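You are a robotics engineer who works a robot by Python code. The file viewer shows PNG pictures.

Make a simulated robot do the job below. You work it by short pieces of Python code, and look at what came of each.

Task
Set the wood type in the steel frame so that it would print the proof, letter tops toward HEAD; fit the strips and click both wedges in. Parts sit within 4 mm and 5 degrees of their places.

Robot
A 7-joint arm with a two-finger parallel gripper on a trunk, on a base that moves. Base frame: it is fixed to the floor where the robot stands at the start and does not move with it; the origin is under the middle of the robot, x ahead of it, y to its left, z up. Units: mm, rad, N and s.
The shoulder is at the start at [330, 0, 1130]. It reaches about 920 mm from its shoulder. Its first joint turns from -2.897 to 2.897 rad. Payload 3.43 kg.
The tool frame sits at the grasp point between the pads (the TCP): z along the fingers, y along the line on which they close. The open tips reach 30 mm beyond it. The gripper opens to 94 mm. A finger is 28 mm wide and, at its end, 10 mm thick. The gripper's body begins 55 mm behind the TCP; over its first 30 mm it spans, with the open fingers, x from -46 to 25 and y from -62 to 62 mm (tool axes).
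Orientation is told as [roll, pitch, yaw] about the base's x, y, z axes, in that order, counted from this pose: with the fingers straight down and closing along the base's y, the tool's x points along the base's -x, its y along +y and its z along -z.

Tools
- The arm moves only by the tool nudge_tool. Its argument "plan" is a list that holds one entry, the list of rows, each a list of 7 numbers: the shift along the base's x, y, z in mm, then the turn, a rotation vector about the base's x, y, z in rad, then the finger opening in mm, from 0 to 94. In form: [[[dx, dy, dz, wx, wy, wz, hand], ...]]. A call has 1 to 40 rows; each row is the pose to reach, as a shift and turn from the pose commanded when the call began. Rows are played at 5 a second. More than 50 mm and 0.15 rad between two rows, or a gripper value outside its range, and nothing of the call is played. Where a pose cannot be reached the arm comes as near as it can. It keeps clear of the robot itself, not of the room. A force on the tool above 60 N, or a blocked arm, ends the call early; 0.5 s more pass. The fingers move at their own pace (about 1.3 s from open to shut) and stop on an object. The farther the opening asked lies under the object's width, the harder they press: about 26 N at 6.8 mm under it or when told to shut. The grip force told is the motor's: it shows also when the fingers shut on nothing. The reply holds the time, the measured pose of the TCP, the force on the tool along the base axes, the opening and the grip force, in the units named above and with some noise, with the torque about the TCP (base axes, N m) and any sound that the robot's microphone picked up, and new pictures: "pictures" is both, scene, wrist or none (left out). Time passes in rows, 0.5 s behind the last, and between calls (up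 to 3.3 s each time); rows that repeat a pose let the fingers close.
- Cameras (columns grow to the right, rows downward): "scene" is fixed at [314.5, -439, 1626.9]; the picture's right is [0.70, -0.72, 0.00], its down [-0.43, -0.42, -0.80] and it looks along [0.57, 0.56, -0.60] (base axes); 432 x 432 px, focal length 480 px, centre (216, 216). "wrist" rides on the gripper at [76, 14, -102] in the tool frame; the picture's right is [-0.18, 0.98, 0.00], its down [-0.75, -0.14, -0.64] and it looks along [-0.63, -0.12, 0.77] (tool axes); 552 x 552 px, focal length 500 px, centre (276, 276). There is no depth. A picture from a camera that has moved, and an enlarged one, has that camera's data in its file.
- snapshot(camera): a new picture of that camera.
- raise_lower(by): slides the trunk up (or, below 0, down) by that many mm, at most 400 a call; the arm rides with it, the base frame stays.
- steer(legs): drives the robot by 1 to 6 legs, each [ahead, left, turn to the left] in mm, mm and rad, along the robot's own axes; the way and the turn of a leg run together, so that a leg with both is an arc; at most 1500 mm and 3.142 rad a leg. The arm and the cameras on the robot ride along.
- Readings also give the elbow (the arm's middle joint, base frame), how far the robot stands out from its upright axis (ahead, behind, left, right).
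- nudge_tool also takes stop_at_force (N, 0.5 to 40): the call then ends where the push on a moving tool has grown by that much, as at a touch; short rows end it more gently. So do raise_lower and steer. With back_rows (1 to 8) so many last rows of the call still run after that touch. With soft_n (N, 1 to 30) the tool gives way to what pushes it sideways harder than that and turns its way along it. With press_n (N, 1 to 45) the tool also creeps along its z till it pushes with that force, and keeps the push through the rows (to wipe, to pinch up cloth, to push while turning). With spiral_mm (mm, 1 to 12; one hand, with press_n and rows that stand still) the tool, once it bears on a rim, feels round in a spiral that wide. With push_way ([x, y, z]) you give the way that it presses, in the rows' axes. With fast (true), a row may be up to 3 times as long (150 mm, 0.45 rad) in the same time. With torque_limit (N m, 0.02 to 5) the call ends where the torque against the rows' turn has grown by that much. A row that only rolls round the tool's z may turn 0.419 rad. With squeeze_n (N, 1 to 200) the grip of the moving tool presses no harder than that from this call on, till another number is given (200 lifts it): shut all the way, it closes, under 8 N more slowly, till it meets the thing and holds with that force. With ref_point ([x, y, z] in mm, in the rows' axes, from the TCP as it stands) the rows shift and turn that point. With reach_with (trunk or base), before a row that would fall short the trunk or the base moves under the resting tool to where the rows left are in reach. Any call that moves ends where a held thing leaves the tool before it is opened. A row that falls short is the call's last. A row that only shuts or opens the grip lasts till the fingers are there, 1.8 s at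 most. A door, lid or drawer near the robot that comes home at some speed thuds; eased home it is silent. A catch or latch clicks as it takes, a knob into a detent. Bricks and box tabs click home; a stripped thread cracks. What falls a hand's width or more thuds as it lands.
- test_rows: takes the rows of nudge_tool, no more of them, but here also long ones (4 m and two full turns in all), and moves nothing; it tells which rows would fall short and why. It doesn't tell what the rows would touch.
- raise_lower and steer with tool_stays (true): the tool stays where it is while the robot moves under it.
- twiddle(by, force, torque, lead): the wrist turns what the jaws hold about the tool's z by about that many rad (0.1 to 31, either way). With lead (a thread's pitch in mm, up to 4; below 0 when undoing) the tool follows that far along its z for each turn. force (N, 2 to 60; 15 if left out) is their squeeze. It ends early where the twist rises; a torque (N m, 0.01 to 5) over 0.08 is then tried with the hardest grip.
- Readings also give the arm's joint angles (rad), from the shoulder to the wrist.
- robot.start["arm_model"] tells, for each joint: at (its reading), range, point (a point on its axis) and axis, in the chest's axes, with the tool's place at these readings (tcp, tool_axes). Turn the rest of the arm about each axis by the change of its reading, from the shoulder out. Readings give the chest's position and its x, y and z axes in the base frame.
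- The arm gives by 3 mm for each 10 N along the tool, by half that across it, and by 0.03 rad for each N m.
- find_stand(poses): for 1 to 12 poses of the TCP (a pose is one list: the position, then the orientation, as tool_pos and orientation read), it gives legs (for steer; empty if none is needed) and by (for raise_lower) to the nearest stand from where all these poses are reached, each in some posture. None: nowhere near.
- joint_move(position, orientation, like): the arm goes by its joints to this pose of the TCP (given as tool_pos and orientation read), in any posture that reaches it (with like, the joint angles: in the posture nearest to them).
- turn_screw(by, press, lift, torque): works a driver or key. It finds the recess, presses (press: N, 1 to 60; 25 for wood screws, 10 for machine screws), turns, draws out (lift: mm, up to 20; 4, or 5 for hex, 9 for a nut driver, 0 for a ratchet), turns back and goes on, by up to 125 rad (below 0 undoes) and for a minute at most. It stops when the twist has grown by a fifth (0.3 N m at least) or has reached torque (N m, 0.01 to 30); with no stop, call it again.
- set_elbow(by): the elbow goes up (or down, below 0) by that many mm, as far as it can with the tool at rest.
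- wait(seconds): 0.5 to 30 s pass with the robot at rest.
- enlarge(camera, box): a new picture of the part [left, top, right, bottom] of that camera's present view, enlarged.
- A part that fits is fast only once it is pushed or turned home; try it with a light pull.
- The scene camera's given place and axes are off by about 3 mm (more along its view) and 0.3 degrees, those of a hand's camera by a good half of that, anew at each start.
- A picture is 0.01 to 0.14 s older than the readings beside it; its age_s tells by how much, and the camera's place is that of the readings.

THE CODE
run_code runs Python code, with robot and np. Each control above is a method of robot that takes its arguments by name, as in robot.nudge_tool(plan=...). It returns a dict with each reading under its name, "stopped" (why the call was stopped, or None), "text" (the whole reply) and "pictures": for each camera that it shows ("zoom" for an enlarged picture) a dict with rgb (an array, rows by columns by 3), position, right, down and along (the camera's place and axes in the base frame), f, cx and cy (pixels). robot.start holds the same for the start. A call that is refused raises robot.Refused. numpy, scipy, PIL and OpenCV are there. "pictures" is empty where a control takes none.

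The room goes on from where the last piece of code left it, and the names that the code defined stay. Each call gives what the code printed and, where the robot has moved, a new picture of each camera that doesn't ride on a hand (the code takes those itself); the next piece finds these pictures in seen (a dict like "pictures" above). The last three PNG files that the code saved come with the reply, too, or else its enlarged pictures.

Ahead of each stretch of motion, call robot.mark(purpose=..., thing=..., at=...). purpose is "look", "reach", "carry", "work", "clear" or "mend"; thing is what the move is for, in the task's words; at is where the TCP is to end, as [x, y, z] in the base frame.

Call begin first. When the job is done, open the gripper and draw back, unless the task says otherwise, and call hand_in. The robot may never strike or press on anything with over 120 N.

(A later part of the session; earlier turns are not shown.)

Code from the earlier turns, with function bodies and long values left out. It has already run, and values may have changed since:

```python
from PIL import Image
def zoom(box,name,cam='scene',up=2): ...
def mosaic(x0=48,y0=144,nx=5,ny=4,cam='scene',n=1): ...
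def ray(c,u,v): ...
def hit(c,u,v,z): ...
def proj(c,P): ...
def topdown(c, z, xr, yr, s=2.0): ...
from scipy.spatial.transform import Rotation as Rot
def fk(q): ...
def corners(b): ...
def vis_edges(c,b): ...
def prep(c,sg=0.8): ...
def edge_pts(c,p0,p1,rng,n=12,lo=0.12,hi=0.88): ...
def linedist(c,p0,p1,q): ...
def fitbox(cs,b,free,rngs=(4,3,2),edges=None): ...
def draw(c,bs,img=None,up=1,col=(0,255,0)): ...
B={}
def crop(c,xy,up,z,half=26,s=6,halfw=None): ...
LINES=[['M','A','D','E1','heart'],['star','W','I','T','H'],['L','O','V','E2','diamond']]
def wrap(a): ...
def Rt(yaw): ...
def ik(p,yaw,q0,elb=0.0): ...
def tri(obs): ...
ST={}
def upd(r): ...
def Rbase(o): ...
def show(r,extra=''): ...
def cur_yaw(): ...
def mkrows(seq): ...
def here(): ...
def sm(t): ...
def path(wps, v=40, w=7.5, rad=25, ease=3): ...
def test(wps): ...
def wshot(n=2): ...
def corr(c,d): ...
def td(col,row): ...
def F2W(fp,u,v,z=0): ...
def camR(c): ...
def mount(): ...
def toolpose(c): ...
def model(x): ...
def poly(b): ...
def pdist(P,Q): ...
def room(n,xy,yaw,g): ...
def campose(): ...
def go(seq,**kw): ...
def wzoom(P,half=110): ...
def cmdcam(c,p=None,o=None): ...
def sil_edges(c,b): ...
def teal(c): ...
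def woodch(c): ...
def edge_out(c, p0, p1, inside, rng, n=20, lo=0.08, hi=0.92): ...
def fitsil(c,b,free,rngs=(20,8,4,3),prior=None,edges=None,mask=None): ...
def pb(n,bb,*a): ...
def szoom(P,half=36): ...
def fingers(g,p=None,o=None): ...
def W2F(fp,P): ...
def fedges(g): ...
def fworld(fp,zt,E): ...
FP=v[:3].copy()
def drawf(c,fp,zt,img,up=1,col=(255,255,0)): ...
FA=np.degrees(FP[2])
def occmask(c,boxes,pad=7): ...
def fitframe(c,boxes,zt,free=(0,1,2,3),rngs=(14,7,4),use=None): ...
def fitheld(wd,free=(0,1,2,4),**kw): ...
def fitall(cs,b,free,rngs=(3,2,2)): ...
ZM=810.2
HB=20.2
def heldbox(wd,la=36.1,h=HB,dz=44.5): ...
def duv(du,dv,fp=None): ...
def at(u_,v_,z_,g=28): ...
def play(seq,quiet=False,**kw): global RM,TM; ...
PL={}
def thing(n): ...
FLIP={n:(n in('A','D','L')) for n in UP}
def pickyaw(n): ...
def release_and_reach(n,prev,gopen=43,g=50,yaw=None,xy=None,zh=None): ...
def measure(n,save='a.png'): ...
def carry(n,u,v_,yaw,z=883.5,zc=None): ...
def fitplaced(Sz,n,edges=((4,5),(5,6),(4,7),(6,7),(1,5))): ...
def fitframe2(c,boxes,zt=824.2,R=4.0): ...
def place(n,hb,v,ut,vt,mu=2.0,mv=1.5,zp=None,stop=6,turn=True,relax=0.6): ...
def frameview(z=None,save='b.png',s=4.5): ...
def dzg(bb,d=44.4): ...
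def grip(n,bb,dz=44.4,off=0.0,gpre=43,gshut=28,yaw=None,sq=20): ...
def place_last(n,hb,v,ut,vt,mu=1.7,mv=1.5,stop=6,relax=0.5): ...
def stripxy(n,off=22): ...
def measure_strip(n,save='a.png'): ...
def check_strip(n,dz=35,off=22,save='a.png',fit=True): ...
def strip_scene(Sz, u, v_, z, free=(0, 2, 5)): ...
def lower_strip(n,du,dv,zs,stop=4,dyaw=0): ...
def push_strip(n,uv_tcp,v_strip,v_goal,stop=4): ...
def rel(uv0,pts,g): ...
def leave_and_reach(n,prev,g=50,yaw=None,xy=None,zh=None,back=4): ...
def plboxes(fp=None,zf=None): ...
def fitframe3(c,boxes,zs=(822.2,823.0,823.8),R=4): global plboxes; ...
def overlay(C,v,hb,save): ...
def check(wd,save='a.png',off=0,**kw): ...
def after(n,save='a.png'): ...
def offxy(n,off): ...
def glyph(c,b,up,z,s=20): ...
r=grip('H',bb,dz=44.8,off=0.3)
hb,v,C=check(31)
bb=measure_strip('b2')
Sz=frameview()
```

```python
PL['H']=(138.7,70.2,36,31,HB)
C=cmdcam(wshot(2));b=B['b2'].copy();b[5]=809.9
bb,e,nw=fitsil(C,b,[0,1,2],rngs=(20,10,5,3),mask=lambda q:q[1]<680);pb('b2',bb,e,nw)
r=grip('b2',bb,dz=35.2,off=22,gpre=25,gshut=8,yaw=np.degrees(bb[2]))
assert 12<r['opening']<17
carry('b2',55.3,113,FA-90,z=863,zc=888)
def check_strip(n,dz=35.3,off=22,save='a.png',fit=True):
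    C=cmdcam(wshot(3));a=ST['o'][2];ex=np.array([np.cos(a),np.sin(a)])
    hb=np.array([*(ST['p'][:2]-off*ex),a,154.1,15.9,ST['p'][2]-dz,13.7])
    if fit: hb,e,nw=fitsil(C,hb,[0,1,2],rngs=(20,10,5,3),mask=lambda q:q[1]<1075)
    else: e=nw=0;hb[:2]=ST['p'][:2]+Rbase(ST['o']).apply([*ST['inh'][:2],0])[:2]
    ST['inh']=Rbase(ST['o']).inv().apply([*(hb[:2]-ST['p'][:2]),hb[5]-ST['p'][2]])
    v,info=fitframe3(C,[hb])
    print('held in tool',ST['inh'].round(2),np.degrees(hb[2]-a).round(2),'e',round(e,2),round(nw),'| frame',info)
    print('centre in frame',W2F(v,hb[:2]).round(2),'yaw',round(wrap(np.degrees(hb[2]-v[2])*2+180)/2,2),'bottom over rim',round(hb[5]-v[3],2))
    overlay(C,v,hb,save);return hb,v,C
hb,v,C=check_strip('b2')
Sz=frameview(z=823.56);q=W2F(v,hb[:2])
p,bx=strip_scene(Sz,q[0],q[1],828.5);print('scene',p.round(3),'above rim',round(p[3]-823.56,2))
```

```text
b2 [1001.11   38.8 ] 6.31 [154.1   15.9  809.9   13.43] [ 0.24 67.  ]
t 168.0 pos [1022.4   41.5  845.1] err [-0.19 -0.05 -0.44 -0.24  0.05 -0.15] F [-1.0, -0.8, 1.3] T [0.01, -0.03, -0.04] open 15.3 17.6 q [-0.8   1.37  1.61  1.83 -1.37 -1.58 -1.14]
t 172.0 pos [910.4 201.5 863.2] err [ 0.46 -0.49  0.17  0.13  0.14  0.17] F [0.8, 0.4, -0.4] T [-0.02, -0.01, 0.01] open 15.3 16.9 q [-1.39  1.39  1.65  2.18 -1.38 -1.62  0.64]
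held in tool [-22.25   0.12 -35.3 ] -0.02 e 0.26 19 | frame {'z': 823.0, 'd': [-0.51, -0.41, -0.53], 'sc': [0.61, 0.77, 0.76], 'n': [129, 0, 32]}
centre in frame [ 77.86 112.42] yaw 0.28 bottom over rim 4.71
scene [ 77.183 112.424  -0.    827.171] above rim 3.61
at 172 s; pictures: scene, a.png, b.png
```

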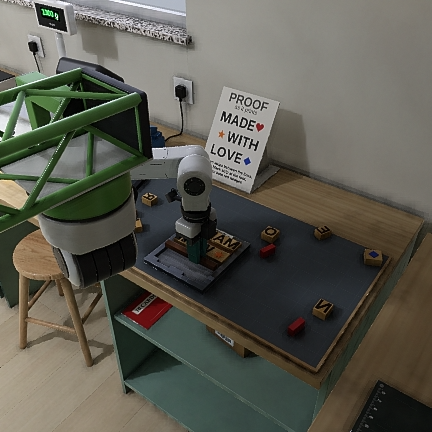

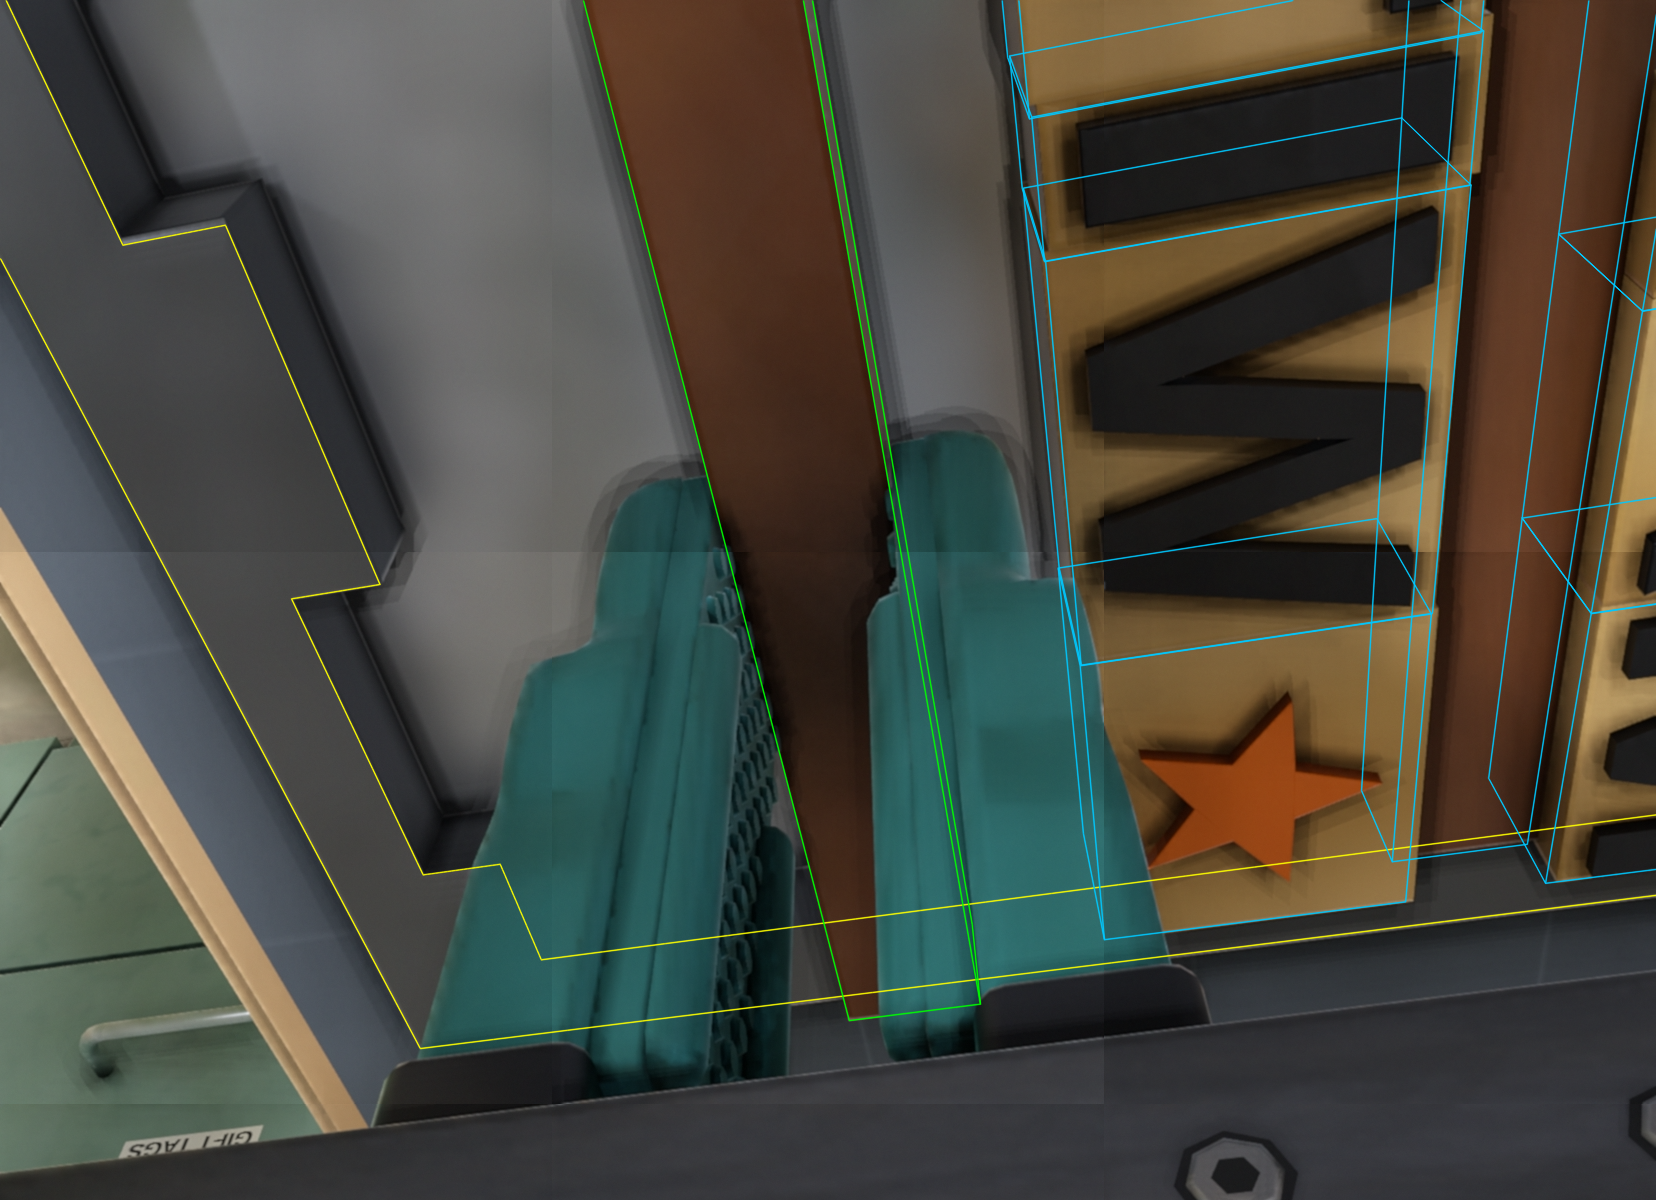

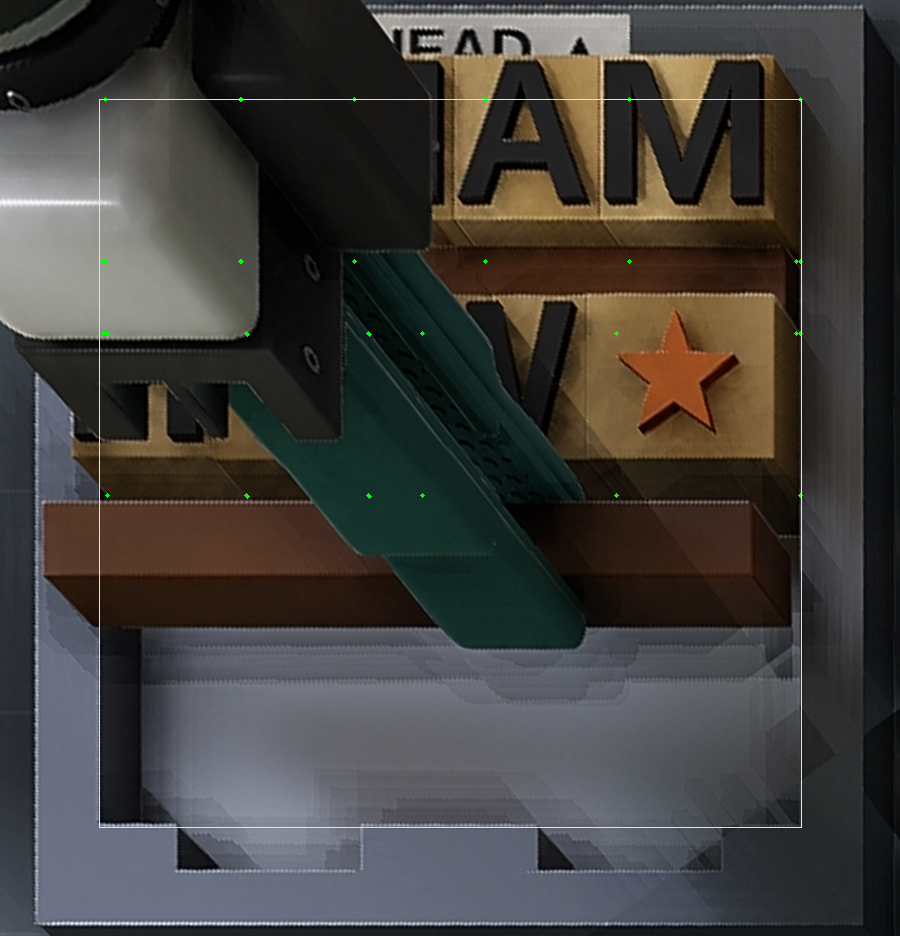

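```python
r=lower_strip('b2',0.7,0,[862.3,860.6,859.2,857.8,856,853.3,850.7,848.8,847.8,847.3],dyaw=-0.2)
Sz=frameview(z=823.56)
```

```text
t 174.7 pos [910.  202.7 849.3] err [ 0.    0.    0.   -0.    0.09 -0.12] F [-0.4, 0.0, 1.8] T [-0.02, 0.05, -0.01] open 15.3 17.3 q [-1.4   1.37  1.68  2.17 -1.34 -1.6   0.66]
   >> stopped in row 10: the force on the tool changed by as much as was asked; the commanded pose now lies on the row's line, as far along as the tool got
at 175 s; pictures: scene, b.png
```

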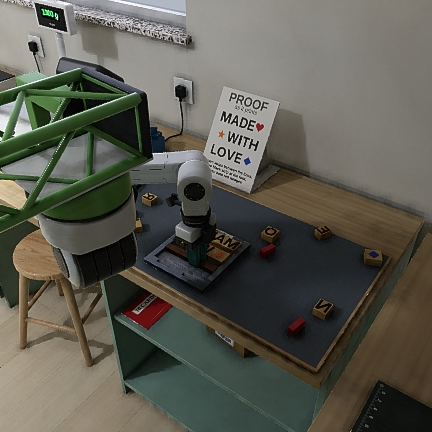

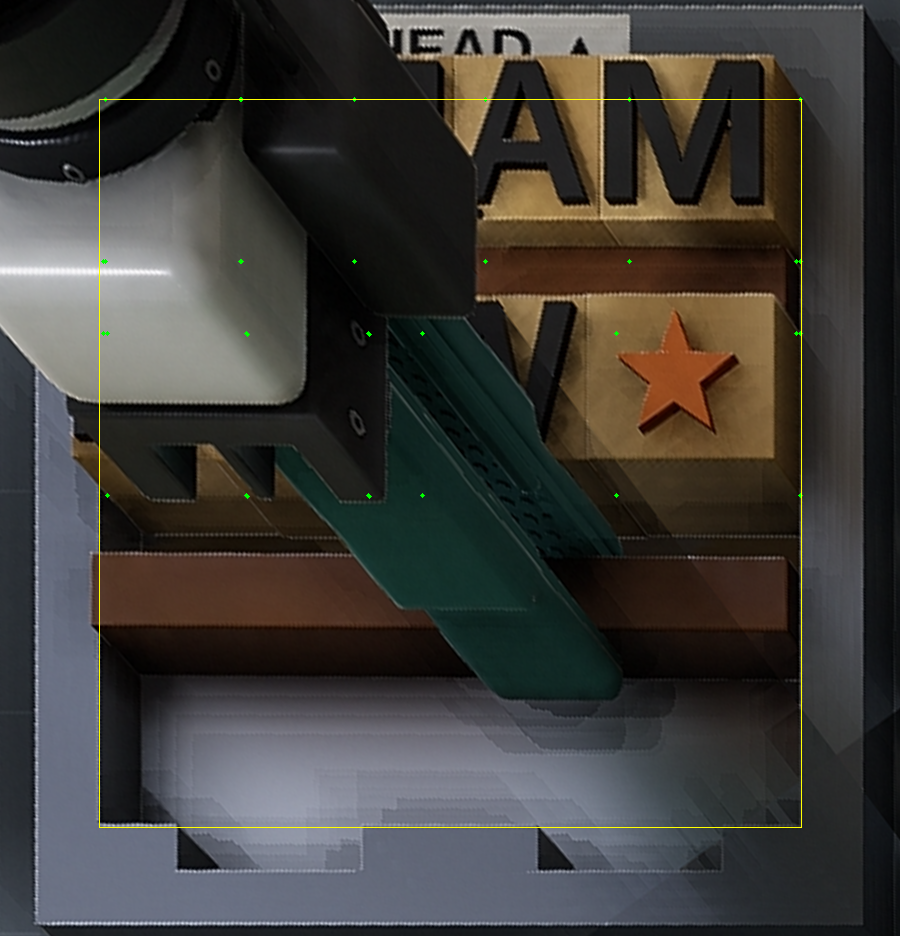

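```python
ST['p'][2]=848.7
p0=ST['p'].copy();y0=cur_yaw();uv0=(56,112.5);zf=p0[2]
robot.mark(purpose='work',thing='brown strip',at=list(p0+duv(22,3.5)))
play([np.r_[p0,y0,22]],quiet=True)
pts=[(56,112.5,zf+4,22),(56,112.5,zf+9,22),(56.5,113,zf+13.5,20),(59,116,zf+15.5,2),(62.5,119.5,zf+15.5,2),(66,123.5,zf+15.5,2),(69,127.5,zf+15.5,2),(72,131.5,zf+15.5,2),(74.5,135.5,zf+15,2),(76.5,138.5,zf+12.5,2),(78,140,zf+8.5,2),(78,139.5,zf+4,2),(78,137,zf+0.5,2)]
pts+=[(78,x,zf-0.7,2) for x in (133,129,125,122,120,118.6,117.7,117,116.4,115.8,115.2,114.6,114,113.4)]
seq=rel(uv0,pts,2)
for s_,q in zip(seq,pts): s_[4]=q[3]
r=go(seq,stop_at_force=4)
Sz=frameview(z=827)
C=cmdcam(wshot(2));PL['b2']=(78,96.2,16,154,14)
v_,info=fitframe3(C,[],R=5);print(info,'tcp in frame',W2F(v_,ST['p']).round(2));overlay(C,v_,None,'a.png')
```

```text
t 180.4 pos [900.6 223.8 848. ] err [0.   0.   0.   0.27 0.13 0.05] F [-0.1, 0.4, -0.2] T [-0.03, -0.02, -0.04] open 1.5 0.0 q [-1.46  1.37  1.68  2.18 -1.34 -1.6   0.72]
   >> stopped in row 22: the force on the tool changed by as much as was asked; the commanded pose now lies on the row's line, as far along as the tool got
{'z': 823.0, 'd': [-0.76, -0.05, -0.39], 'sc': [0.78, 0.85, 0.82], 'n': [130]} tcp in frame [ 78.1  118.45]
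at 180 s; pictures: scene, b.png, a.png
```

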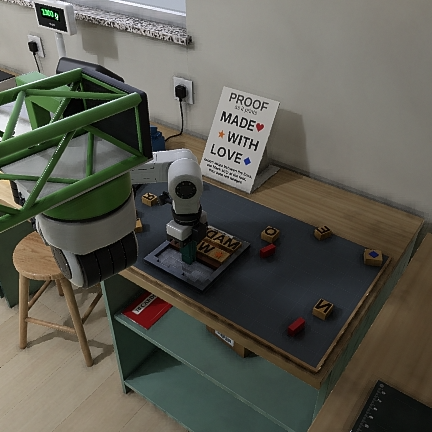

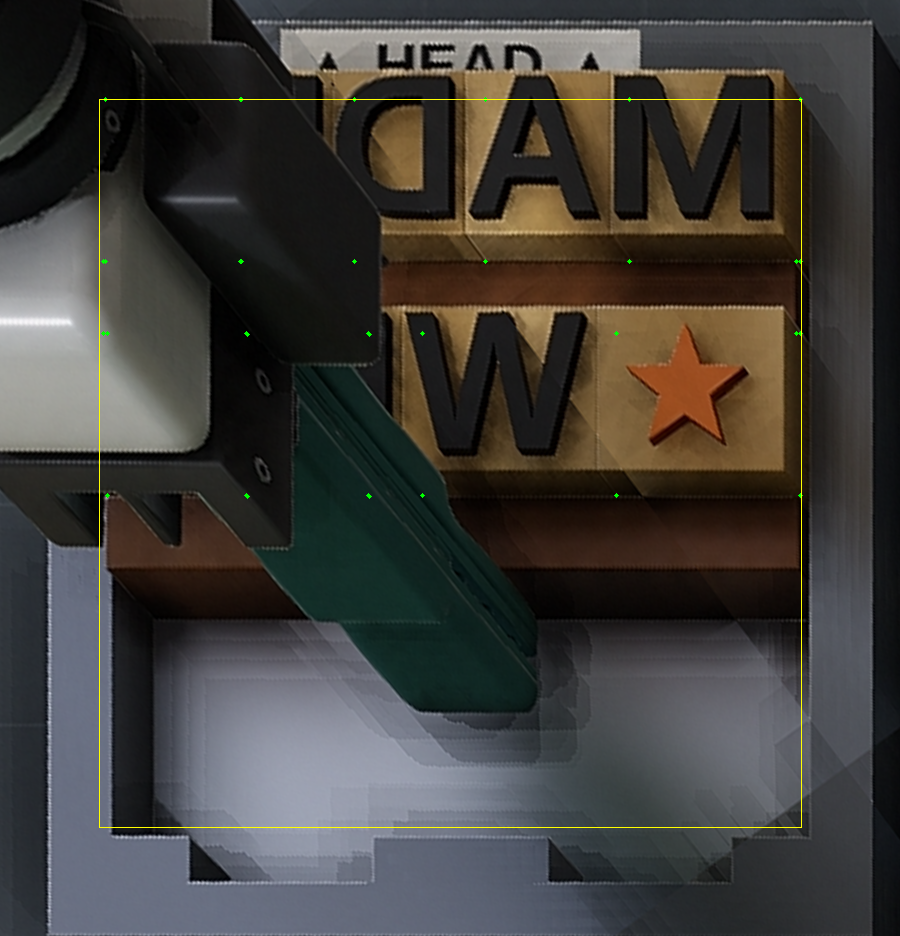

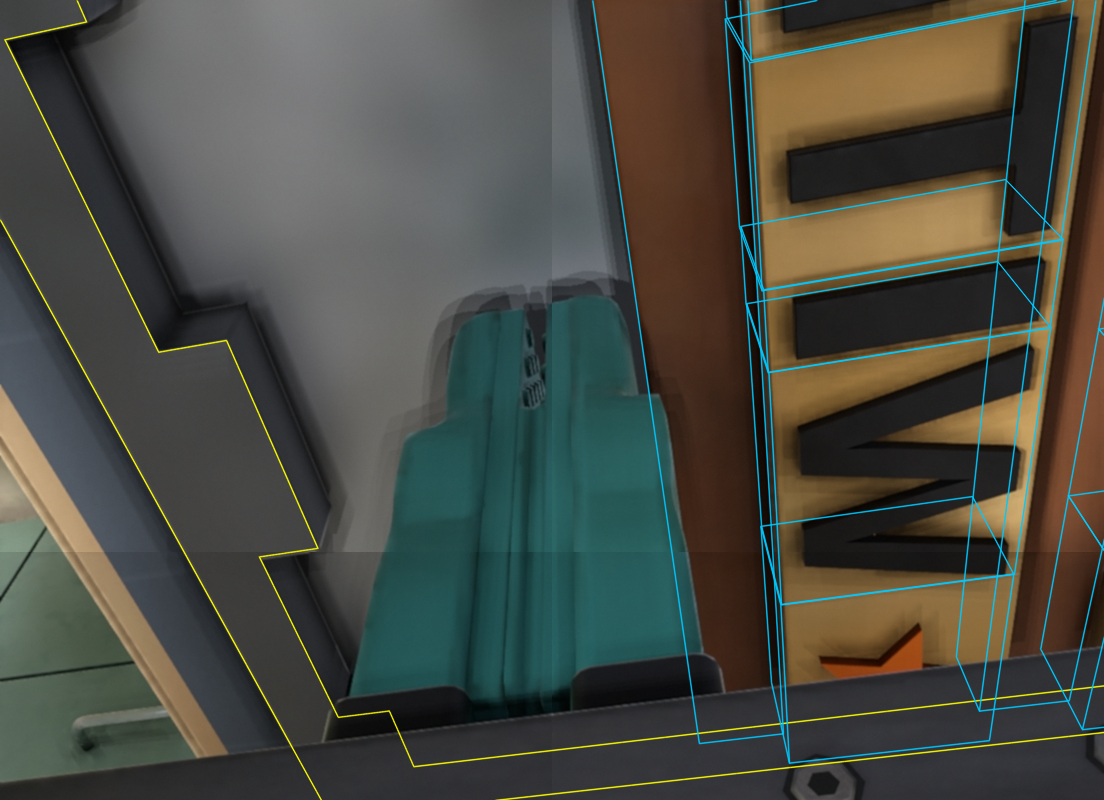

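```python
for n in LINES[1]: PL[n]=(PL[n][0],70.15,36,PL[n][3],HB)
Bfree={m:b for m,b in B.items() if m not in PL}
def room(n,xy,yaw,g):
    a=np.radians(yaw);ey=np.array([-np.sin(a),np.cos(a)]);out=[]
    for s in (-1,1):
        f=poly([*(np.array(xy)+s*ey*(g/2+6)),a,28,12,0,1])
        out+=[(round(float(pdist(f,poly(b))),1),m) for m,b in B.items() if m!=n and m not in PL]
    return min(out)
for off in (-4,-2,0,2):print(off,room('L',offxy('L',off),pickyaw('L'),46),room('L',offxy('L',off),pickyaw('L'),43))
t=F2W(FP,14,124);t2=F2W(FP,42,124)
print(test([[*ST['p'][:2],897,-82,30],[897,425,897,-28,46],[897,425,856,-28,46],[897,425,897,-28,46],[900,300,900,35,46],[t[0],t[1],900,FA+90,36],[t[0],t[1],858,FA+90,36],[t[0],t[1],900,FA+90,36],[1119,141,900,97.5,46],[1119,141,856,97.5,46],[t2[0],t2[1],900,FA+90,36],[t2[0],t2[1],858,FA+90,36]]))
```

```text
-4 (3.7, 'K') (5.2, 'K')
-2 (3.9, 'K') (5.2, 'K')
0 (5.1, 'K') (6.3, 'K')
2 (6.2, 'K') (7.4, 'K')
every row is in reach
at 180 s; pictures: scene
```

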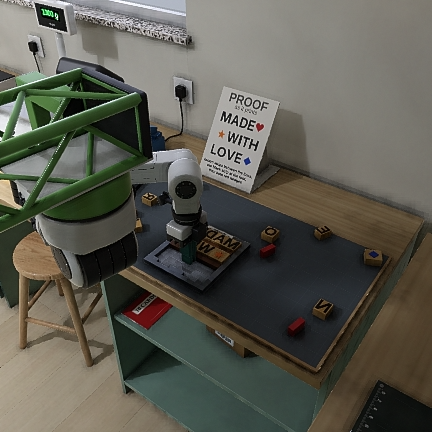

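```python
leave_and_reach('L','b2',g=46,xy=offxy('L',1),back=2)
bb,e,nw=measure('L')
Sz=frameview()
for n in LINES[1]: print(n,np.round(fitplaced(Sz,n,edges=((4,5),(5,6),(4,7),(6,7))),2))
```

```text
t 183.4 pos [896.4 423.8 880. ] err [-1.36  0.11 -0.03 -0.26  0.17 -0.29] F [-0.6, 0.4, -0.5] T [0.01, 0.05, -0.03] open 45.8 0.0 q [-1.74  1.4   1.55  1.81 -1.42 -1.64  0.45]
L [897.12 424.21] -118.38 [ 36.1   22.88 809.83  20.2 ] [  0.04 120.  ]
   moved [0.29 0.07] 0.14
star [20.47 70.03  0.03]
W [62.55 70.11  0.11]
I [89.67 70.24 -0.28]
T [109.08  70.2   -0.34]
H [138.19  70.03  -0.59]
at 183 s; pictures: scene, a.png, b.png
```

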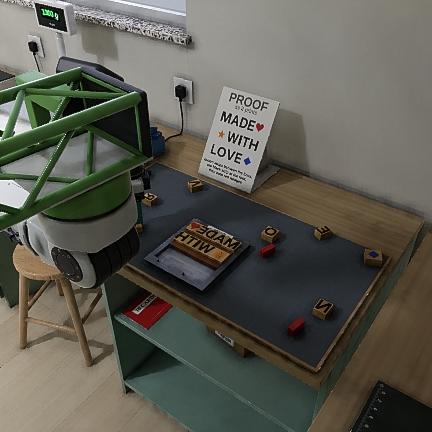

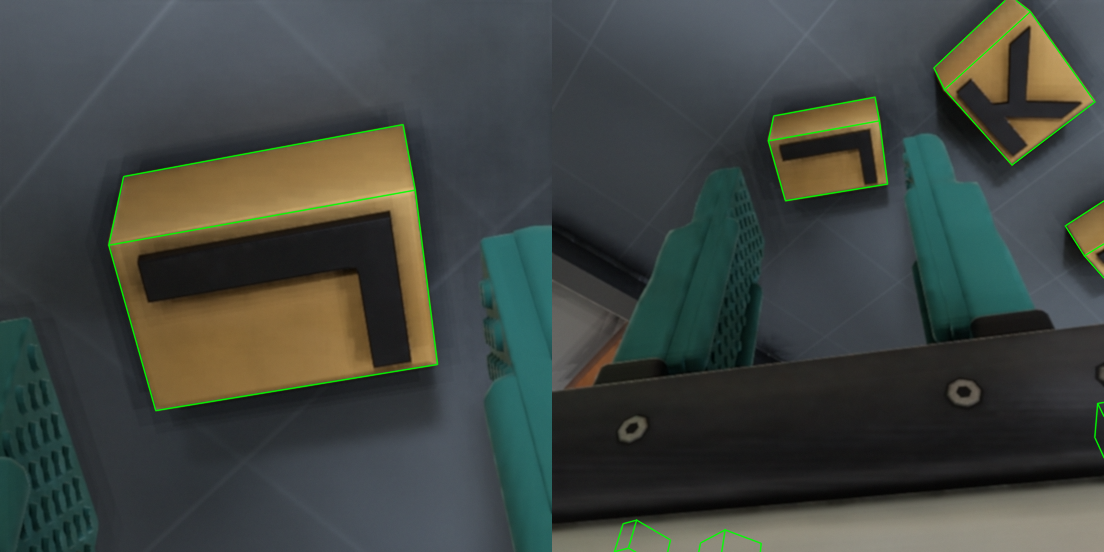

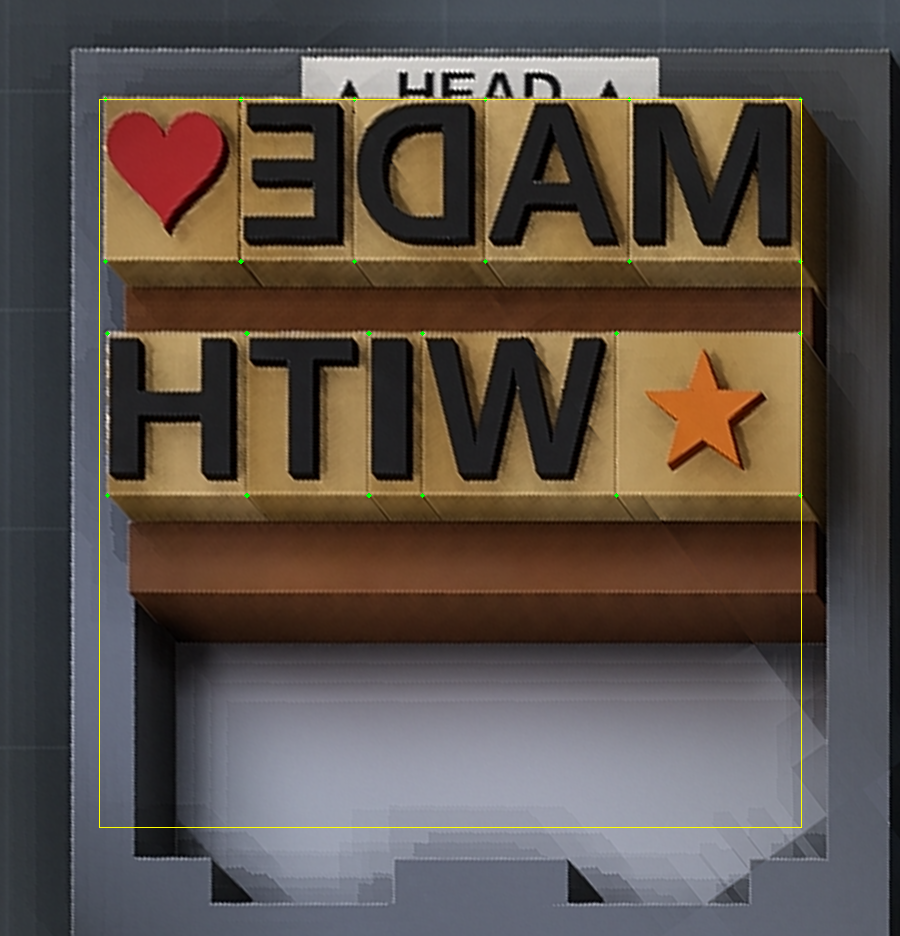

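```python
PL['b2']=(77.7,96.15,16,154,14)
r=grip('L',bb,dz=44.8,off=0.6,gpre=43)
assert 33<r['opening']<37
carry('L',11.5+2,123.5,FA+90)
hb,v,C=check(23)
```

```text
t 185.0 pos [897.7 423.9 855.1] err [ 0.52 -0.08  0.13 -0.11  0.29 -0.1 ] F [-0.7, -0.6, 1.4] T [-0.02, 0.04, -0.02] open 35.5 18.7 q [-1.74  1.36  1.58  1.79 -1.37 -1.61  0.45]
t 189.9 pos [905.8 157.6 882.7] err [ 0.63 -1.58 -0.76 -0.08 -0.02  0.09] F [0.2, 0.0, 0.0] T [-0.03, 0.01, 0.01] open 35.0 18.6 q [-1.28  1.35  1.57  2.24 -1.4  -1.71 -2.66]
held in tool [ -0.34  -0.12 -46.03] e 0.5 71 | frame {'z': 823.8, 'd': [-1.14, 0.53, -0.38], 'sc': [0.71, 0.71, 0.86], 'n': [198, 9, 19]}
centre in frame [ 12.13 122.24] yaw -0.24 bottom over floor 24.21
at 190 s; pictures: scene, a.png
```

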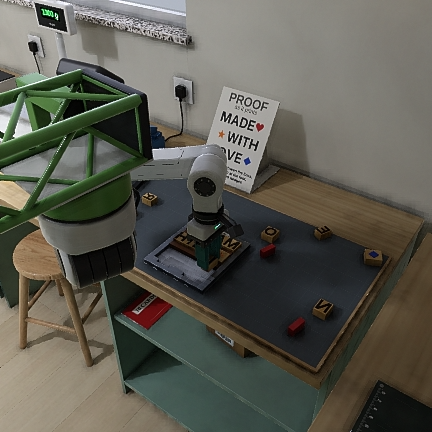

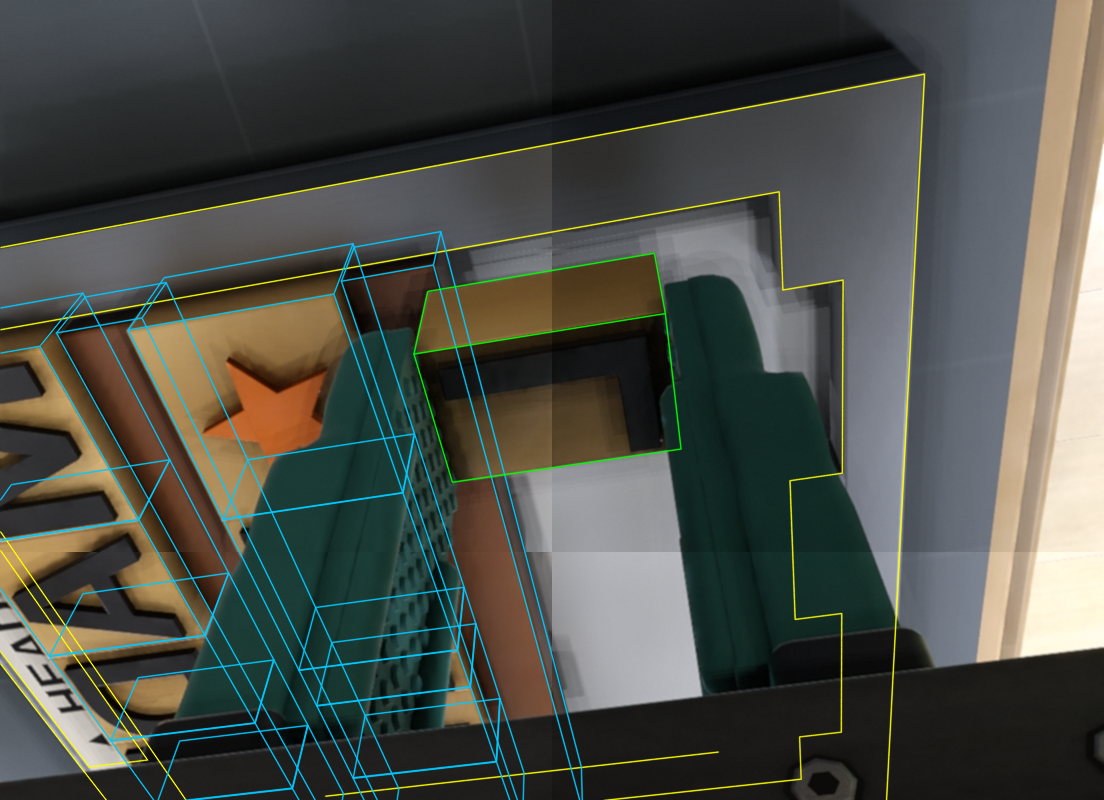

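```python
place('L',hb,v,11.9,122.4,zp=858.7,relax=0.35,mu=2.3,mv=1.8)
q=after('L')
```

```text
zp 858.7
t 192.0 pos [906.1 157.  859. ] err [ 0.7  -1.13  0.28 -0.1  -0.04 -0.32] F [0.8, 0.6, 0.0] T [-0.04, -0.01, 0.02] open 35.0 17.7 q [-1.29  1.32  1.63  2.23 -1.34 -1.67 -2.64]
now in frame [ 12.69 122.83] {'z': 823.0, 'd': [-0.31, -0.84, 0.21], 'sc': [0.89, 0.94, 0.91], 'n': [151]}
at 192 s; pictures: scene, a.png
```

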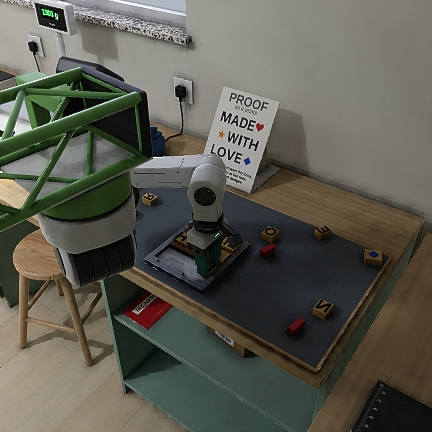

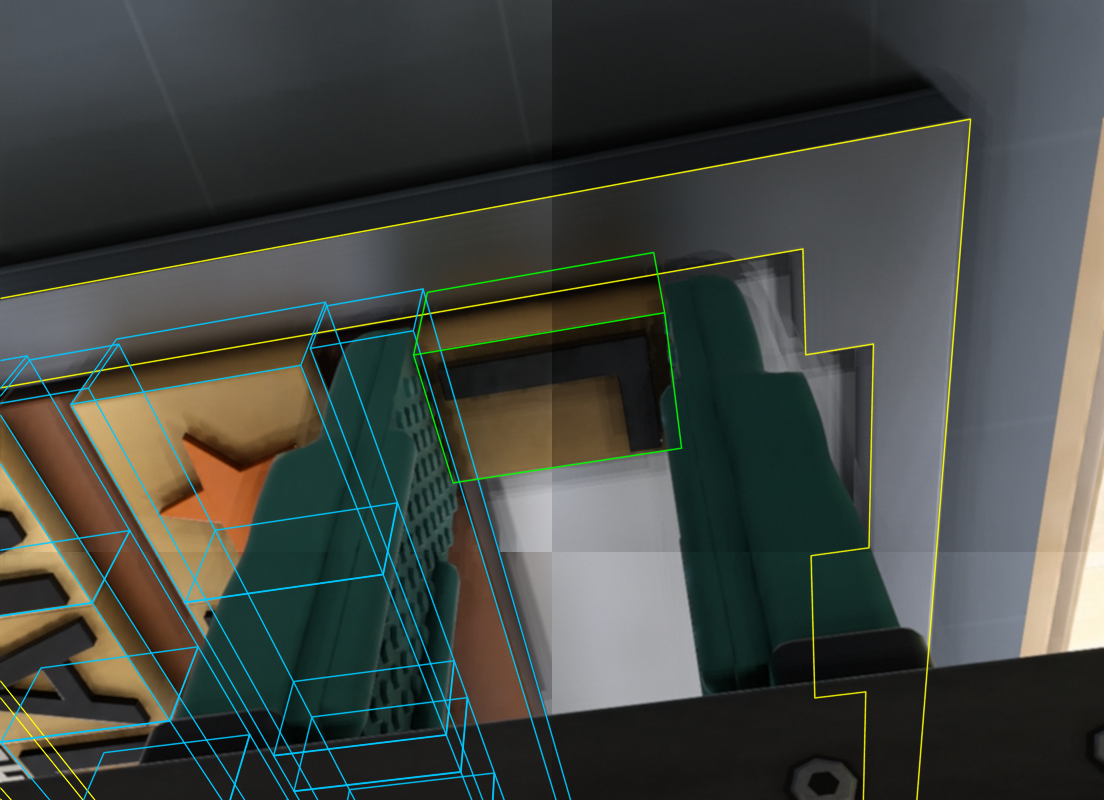

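```python
PL['L']=(12.4,122.7,36,23,HB);FLIP['O']=True;print(pickyaw('O'),room('O',B['O'][:2],pickyaw('O'),50))
release_and_reach('O','L',gopen=41)
bb,e,nw=measure('O')
Sz=frameview()
print(np.round(fitplaced(Sz,'L'),2))
z=cmdcam(wzoom([*bb[:2],ZM+20],half=80));Image.fromarray(glyph(z,bb,np.degrees(bb[2]),bb[5]+22.2)).save('c.png')
```

```text
97.27659092024089 (14.8, 'w1')
t 195.9 pos [1118.4  139.5  879.6] err [-0.48 -1.22 -0.45 -0.06 -0.13  0.03] F [0.1, 0.1, -0.6] T [-0.01, -0.02, 0.0] open 50.2 0.1 q [-0.85  1.39  1.48  1.48 -1.38 -1.64 -2.32]
O [1118.08  140.19] 7.37 [ 36.1   33.81 810.84  20.2 ] [  0.23 120.  ]
   moved [-0.84 -0.51] 0.09
[ 12.25 122.85   0.42]
at 196 s; pictures: scene, a.png, b.png, c.png
```

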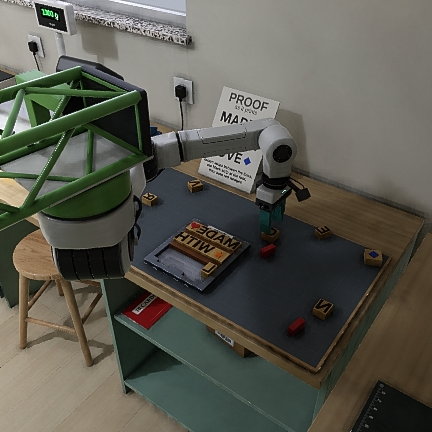

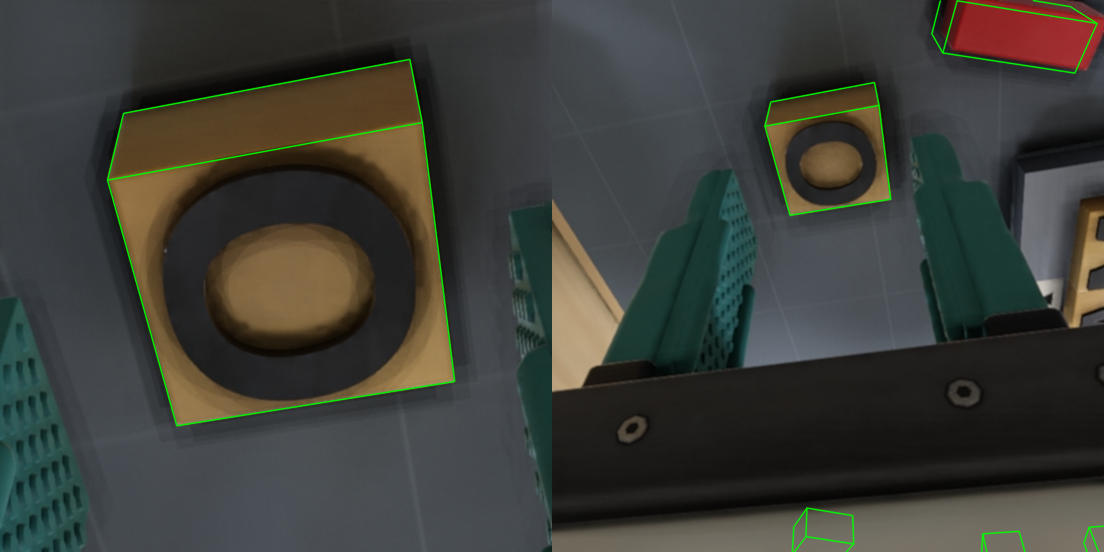

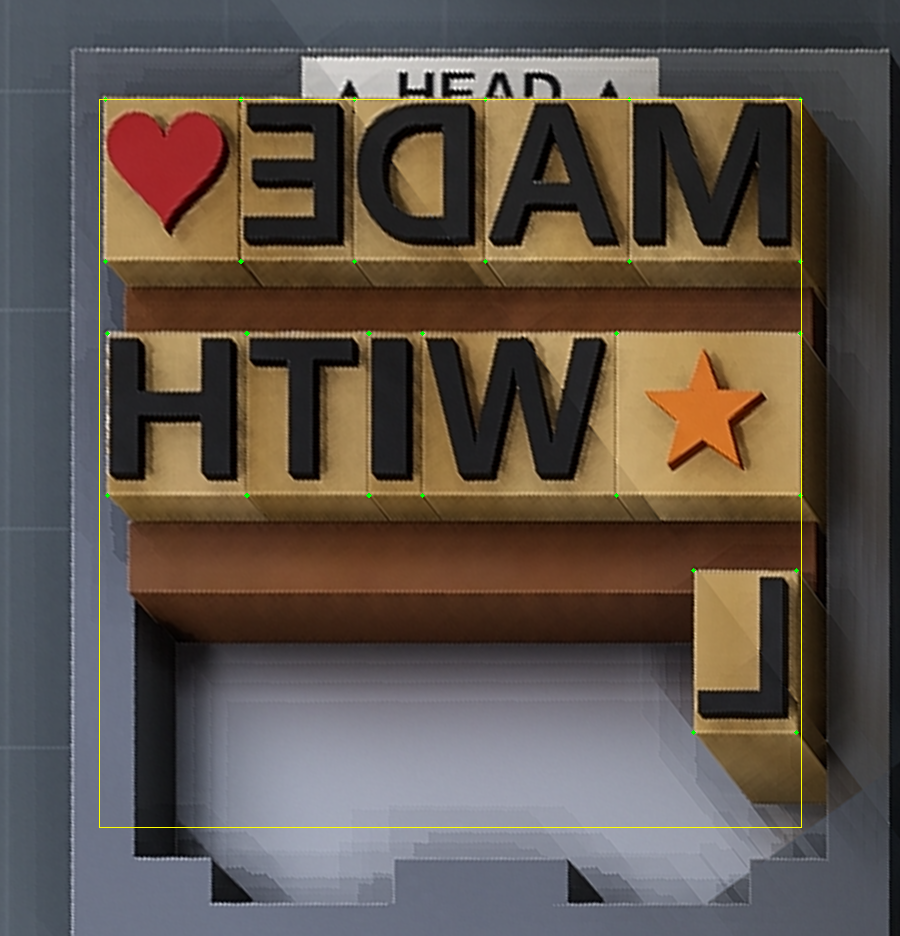

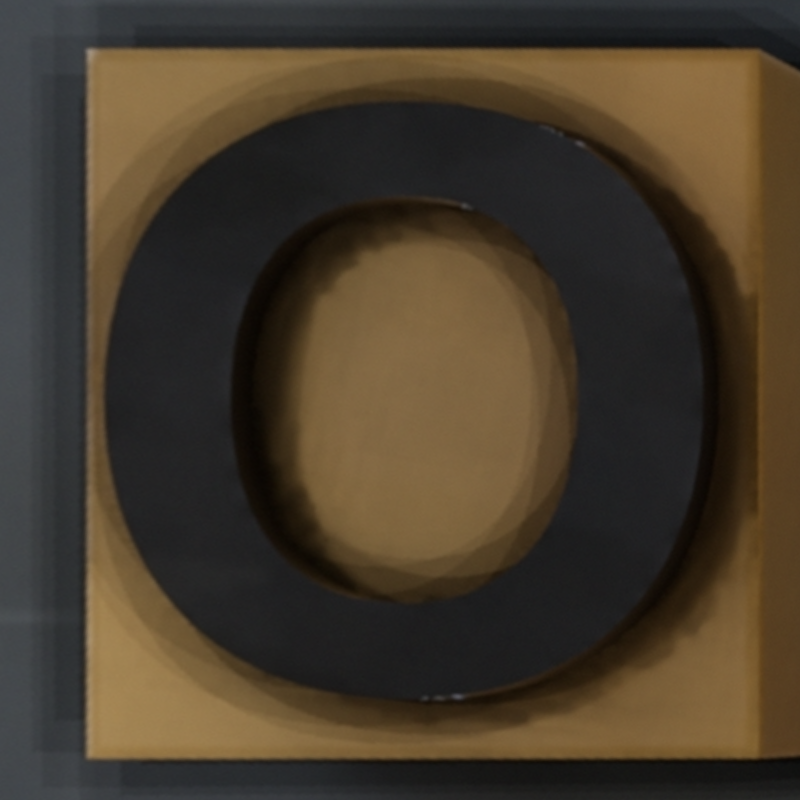

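```python
PL['L']=(12.25,122.8,36,23,HB)
r=grip('O',bb,dz=44.8,off=0.3)
assert 33<r['opening']<37
carry('O',23.8+17+2,124,FA+90)
hb,v,C=check(34)
```

```text
t 197.5 pos [1117.9  139.6  856.1] err [ 0.05 -0.33  0.65  0.03 -0.09 -0.03] F [-0.8, 0.6, -0.3] T [0.01, 0.05, -0.01] open 35.0 18.1 q [-0.85  1.37  1.52  1.48 -1.36 -1.6  -2.31]
t 200.2 pos [901.9 187.8 883.6] err [ 1.2  -0.37  0.08 -0.32 -0.08 -0.16] F [0.1, 0.1, -0.4] T [0.04, 0.0, -0.01] open 35.1 18.4 q [-1.38  1.35  1.57  2.23 -1.4  -1.7  -2.55]
held in tool [  0.16  -0.12 -45.88] e 0.25 81 | frame {'z': 823.0, 'd': [-0.8, -1.2, 0.15], 'sc': [0.77, 0.9, 0.73], 'n': [125, 9, 51]}
centre in frame [ 43.98 122.81] yaw -0.38 bottom over floor 25.33
at 200 s; pictures: scene, a.png
```

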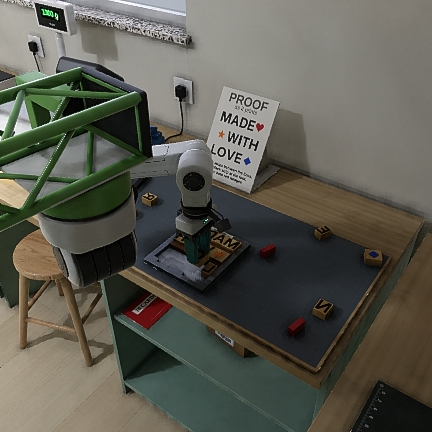

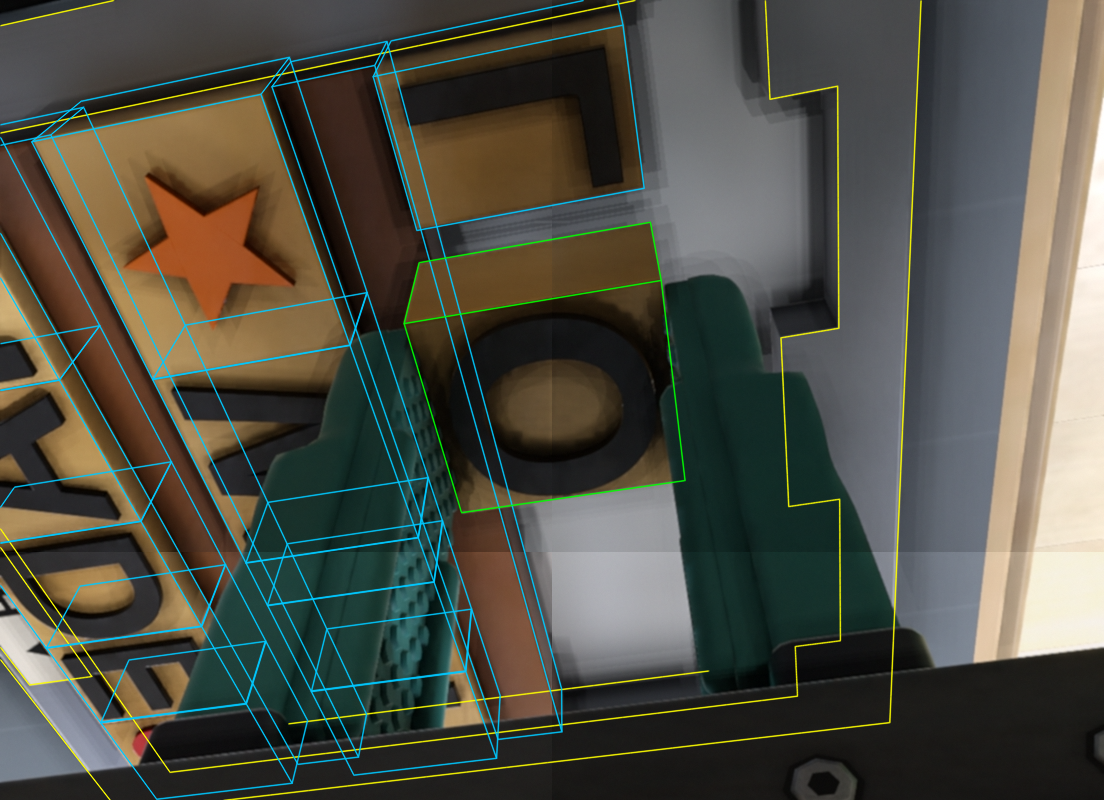

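```python
place('O',hb,v,40.1,122.3,zp=858.6,relax=0.35,mu=2.8,mv=1.8)
q=after('O')
```

```text
zp 858.6
t 202.3 pos [902.7 184.2 858.4] err [ 0.49  0.   -0.23 -0.34 -0.07 -0.3 ] F [-0.6, 0.5, 0.1] T [0.0, 0.01, 0.0] open 35.1 17.8 q [-1.38  1.31  1.63  2.22 -1.34 -1.68 -2.54]
now in frame [ 40.58 122.34] {'z': 823.0, 'd': [-0.26, -1.78, 0.45], 'sc': [0.78, 0.86, 0.85], 'n': [138, 0, 7]}
at 202 s; pictures: scene, a.png
```

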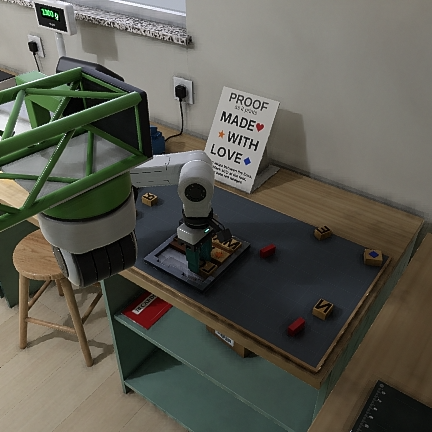

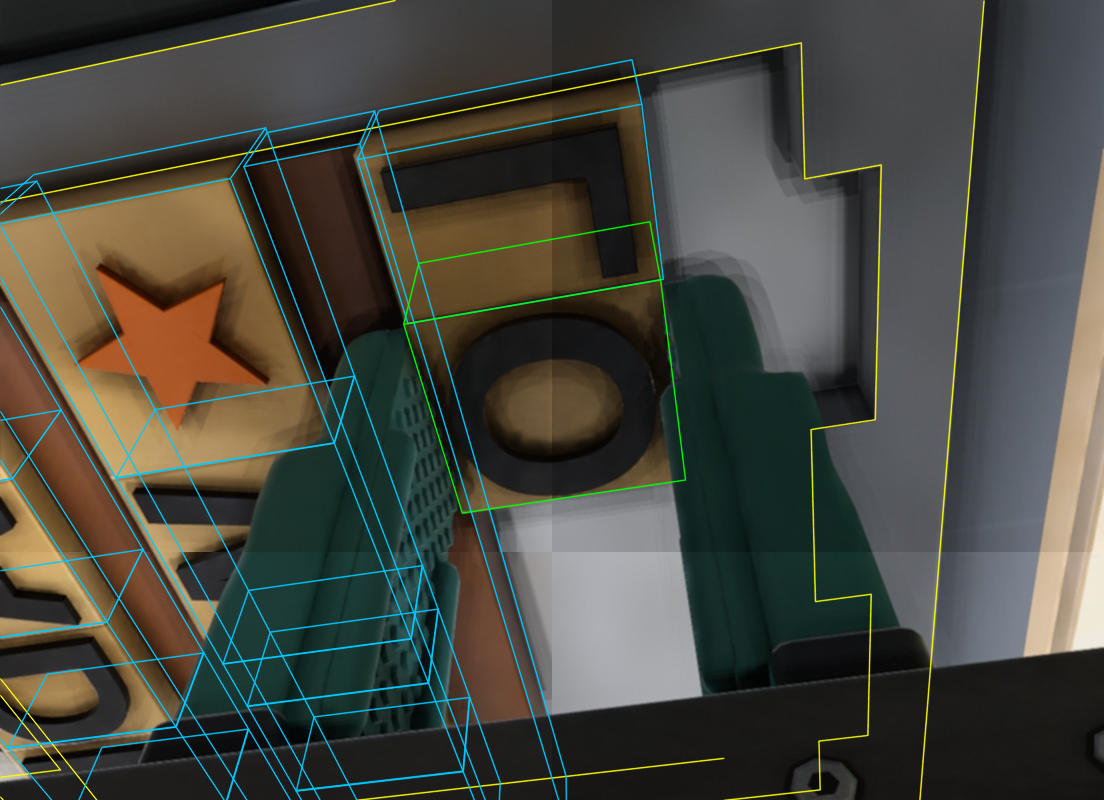

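```python
PL['O']=(40.5,122.4,36,34,HB);PL['L']=(11.9,122.6,36,23,HB)
release_and_reach('V','O',gopen=41)
bb,e,nw=measure('V')
Sz=frameview()
for n in 'LO':print(np.round(fitplaced(Sz,n),2))
```

```text
t 206.4 pos [1141.4  449.5  880. ] err [ 0.12 -0.65 -0.04 -0.37 -0.05  0.03] F [-0.2, -0.5, 0.2] T [-0.01, -0.02, 0.0] open 49.4 0.1 q [-1.04  1.41  1.37  0.83 -1.32 -1.61 -0.94]
V [1140.49  449.48] 157.62 [ 36.1   32.81 809.57  20.2 ] [  0.23 120.  ]
   moved [-0.74 -0.65] 0.3
[ 11.53 122.97   0.5 ]
[ 40.09 123.09   0.19]
at 206 s; pictures: scene, a.png, b.png
```

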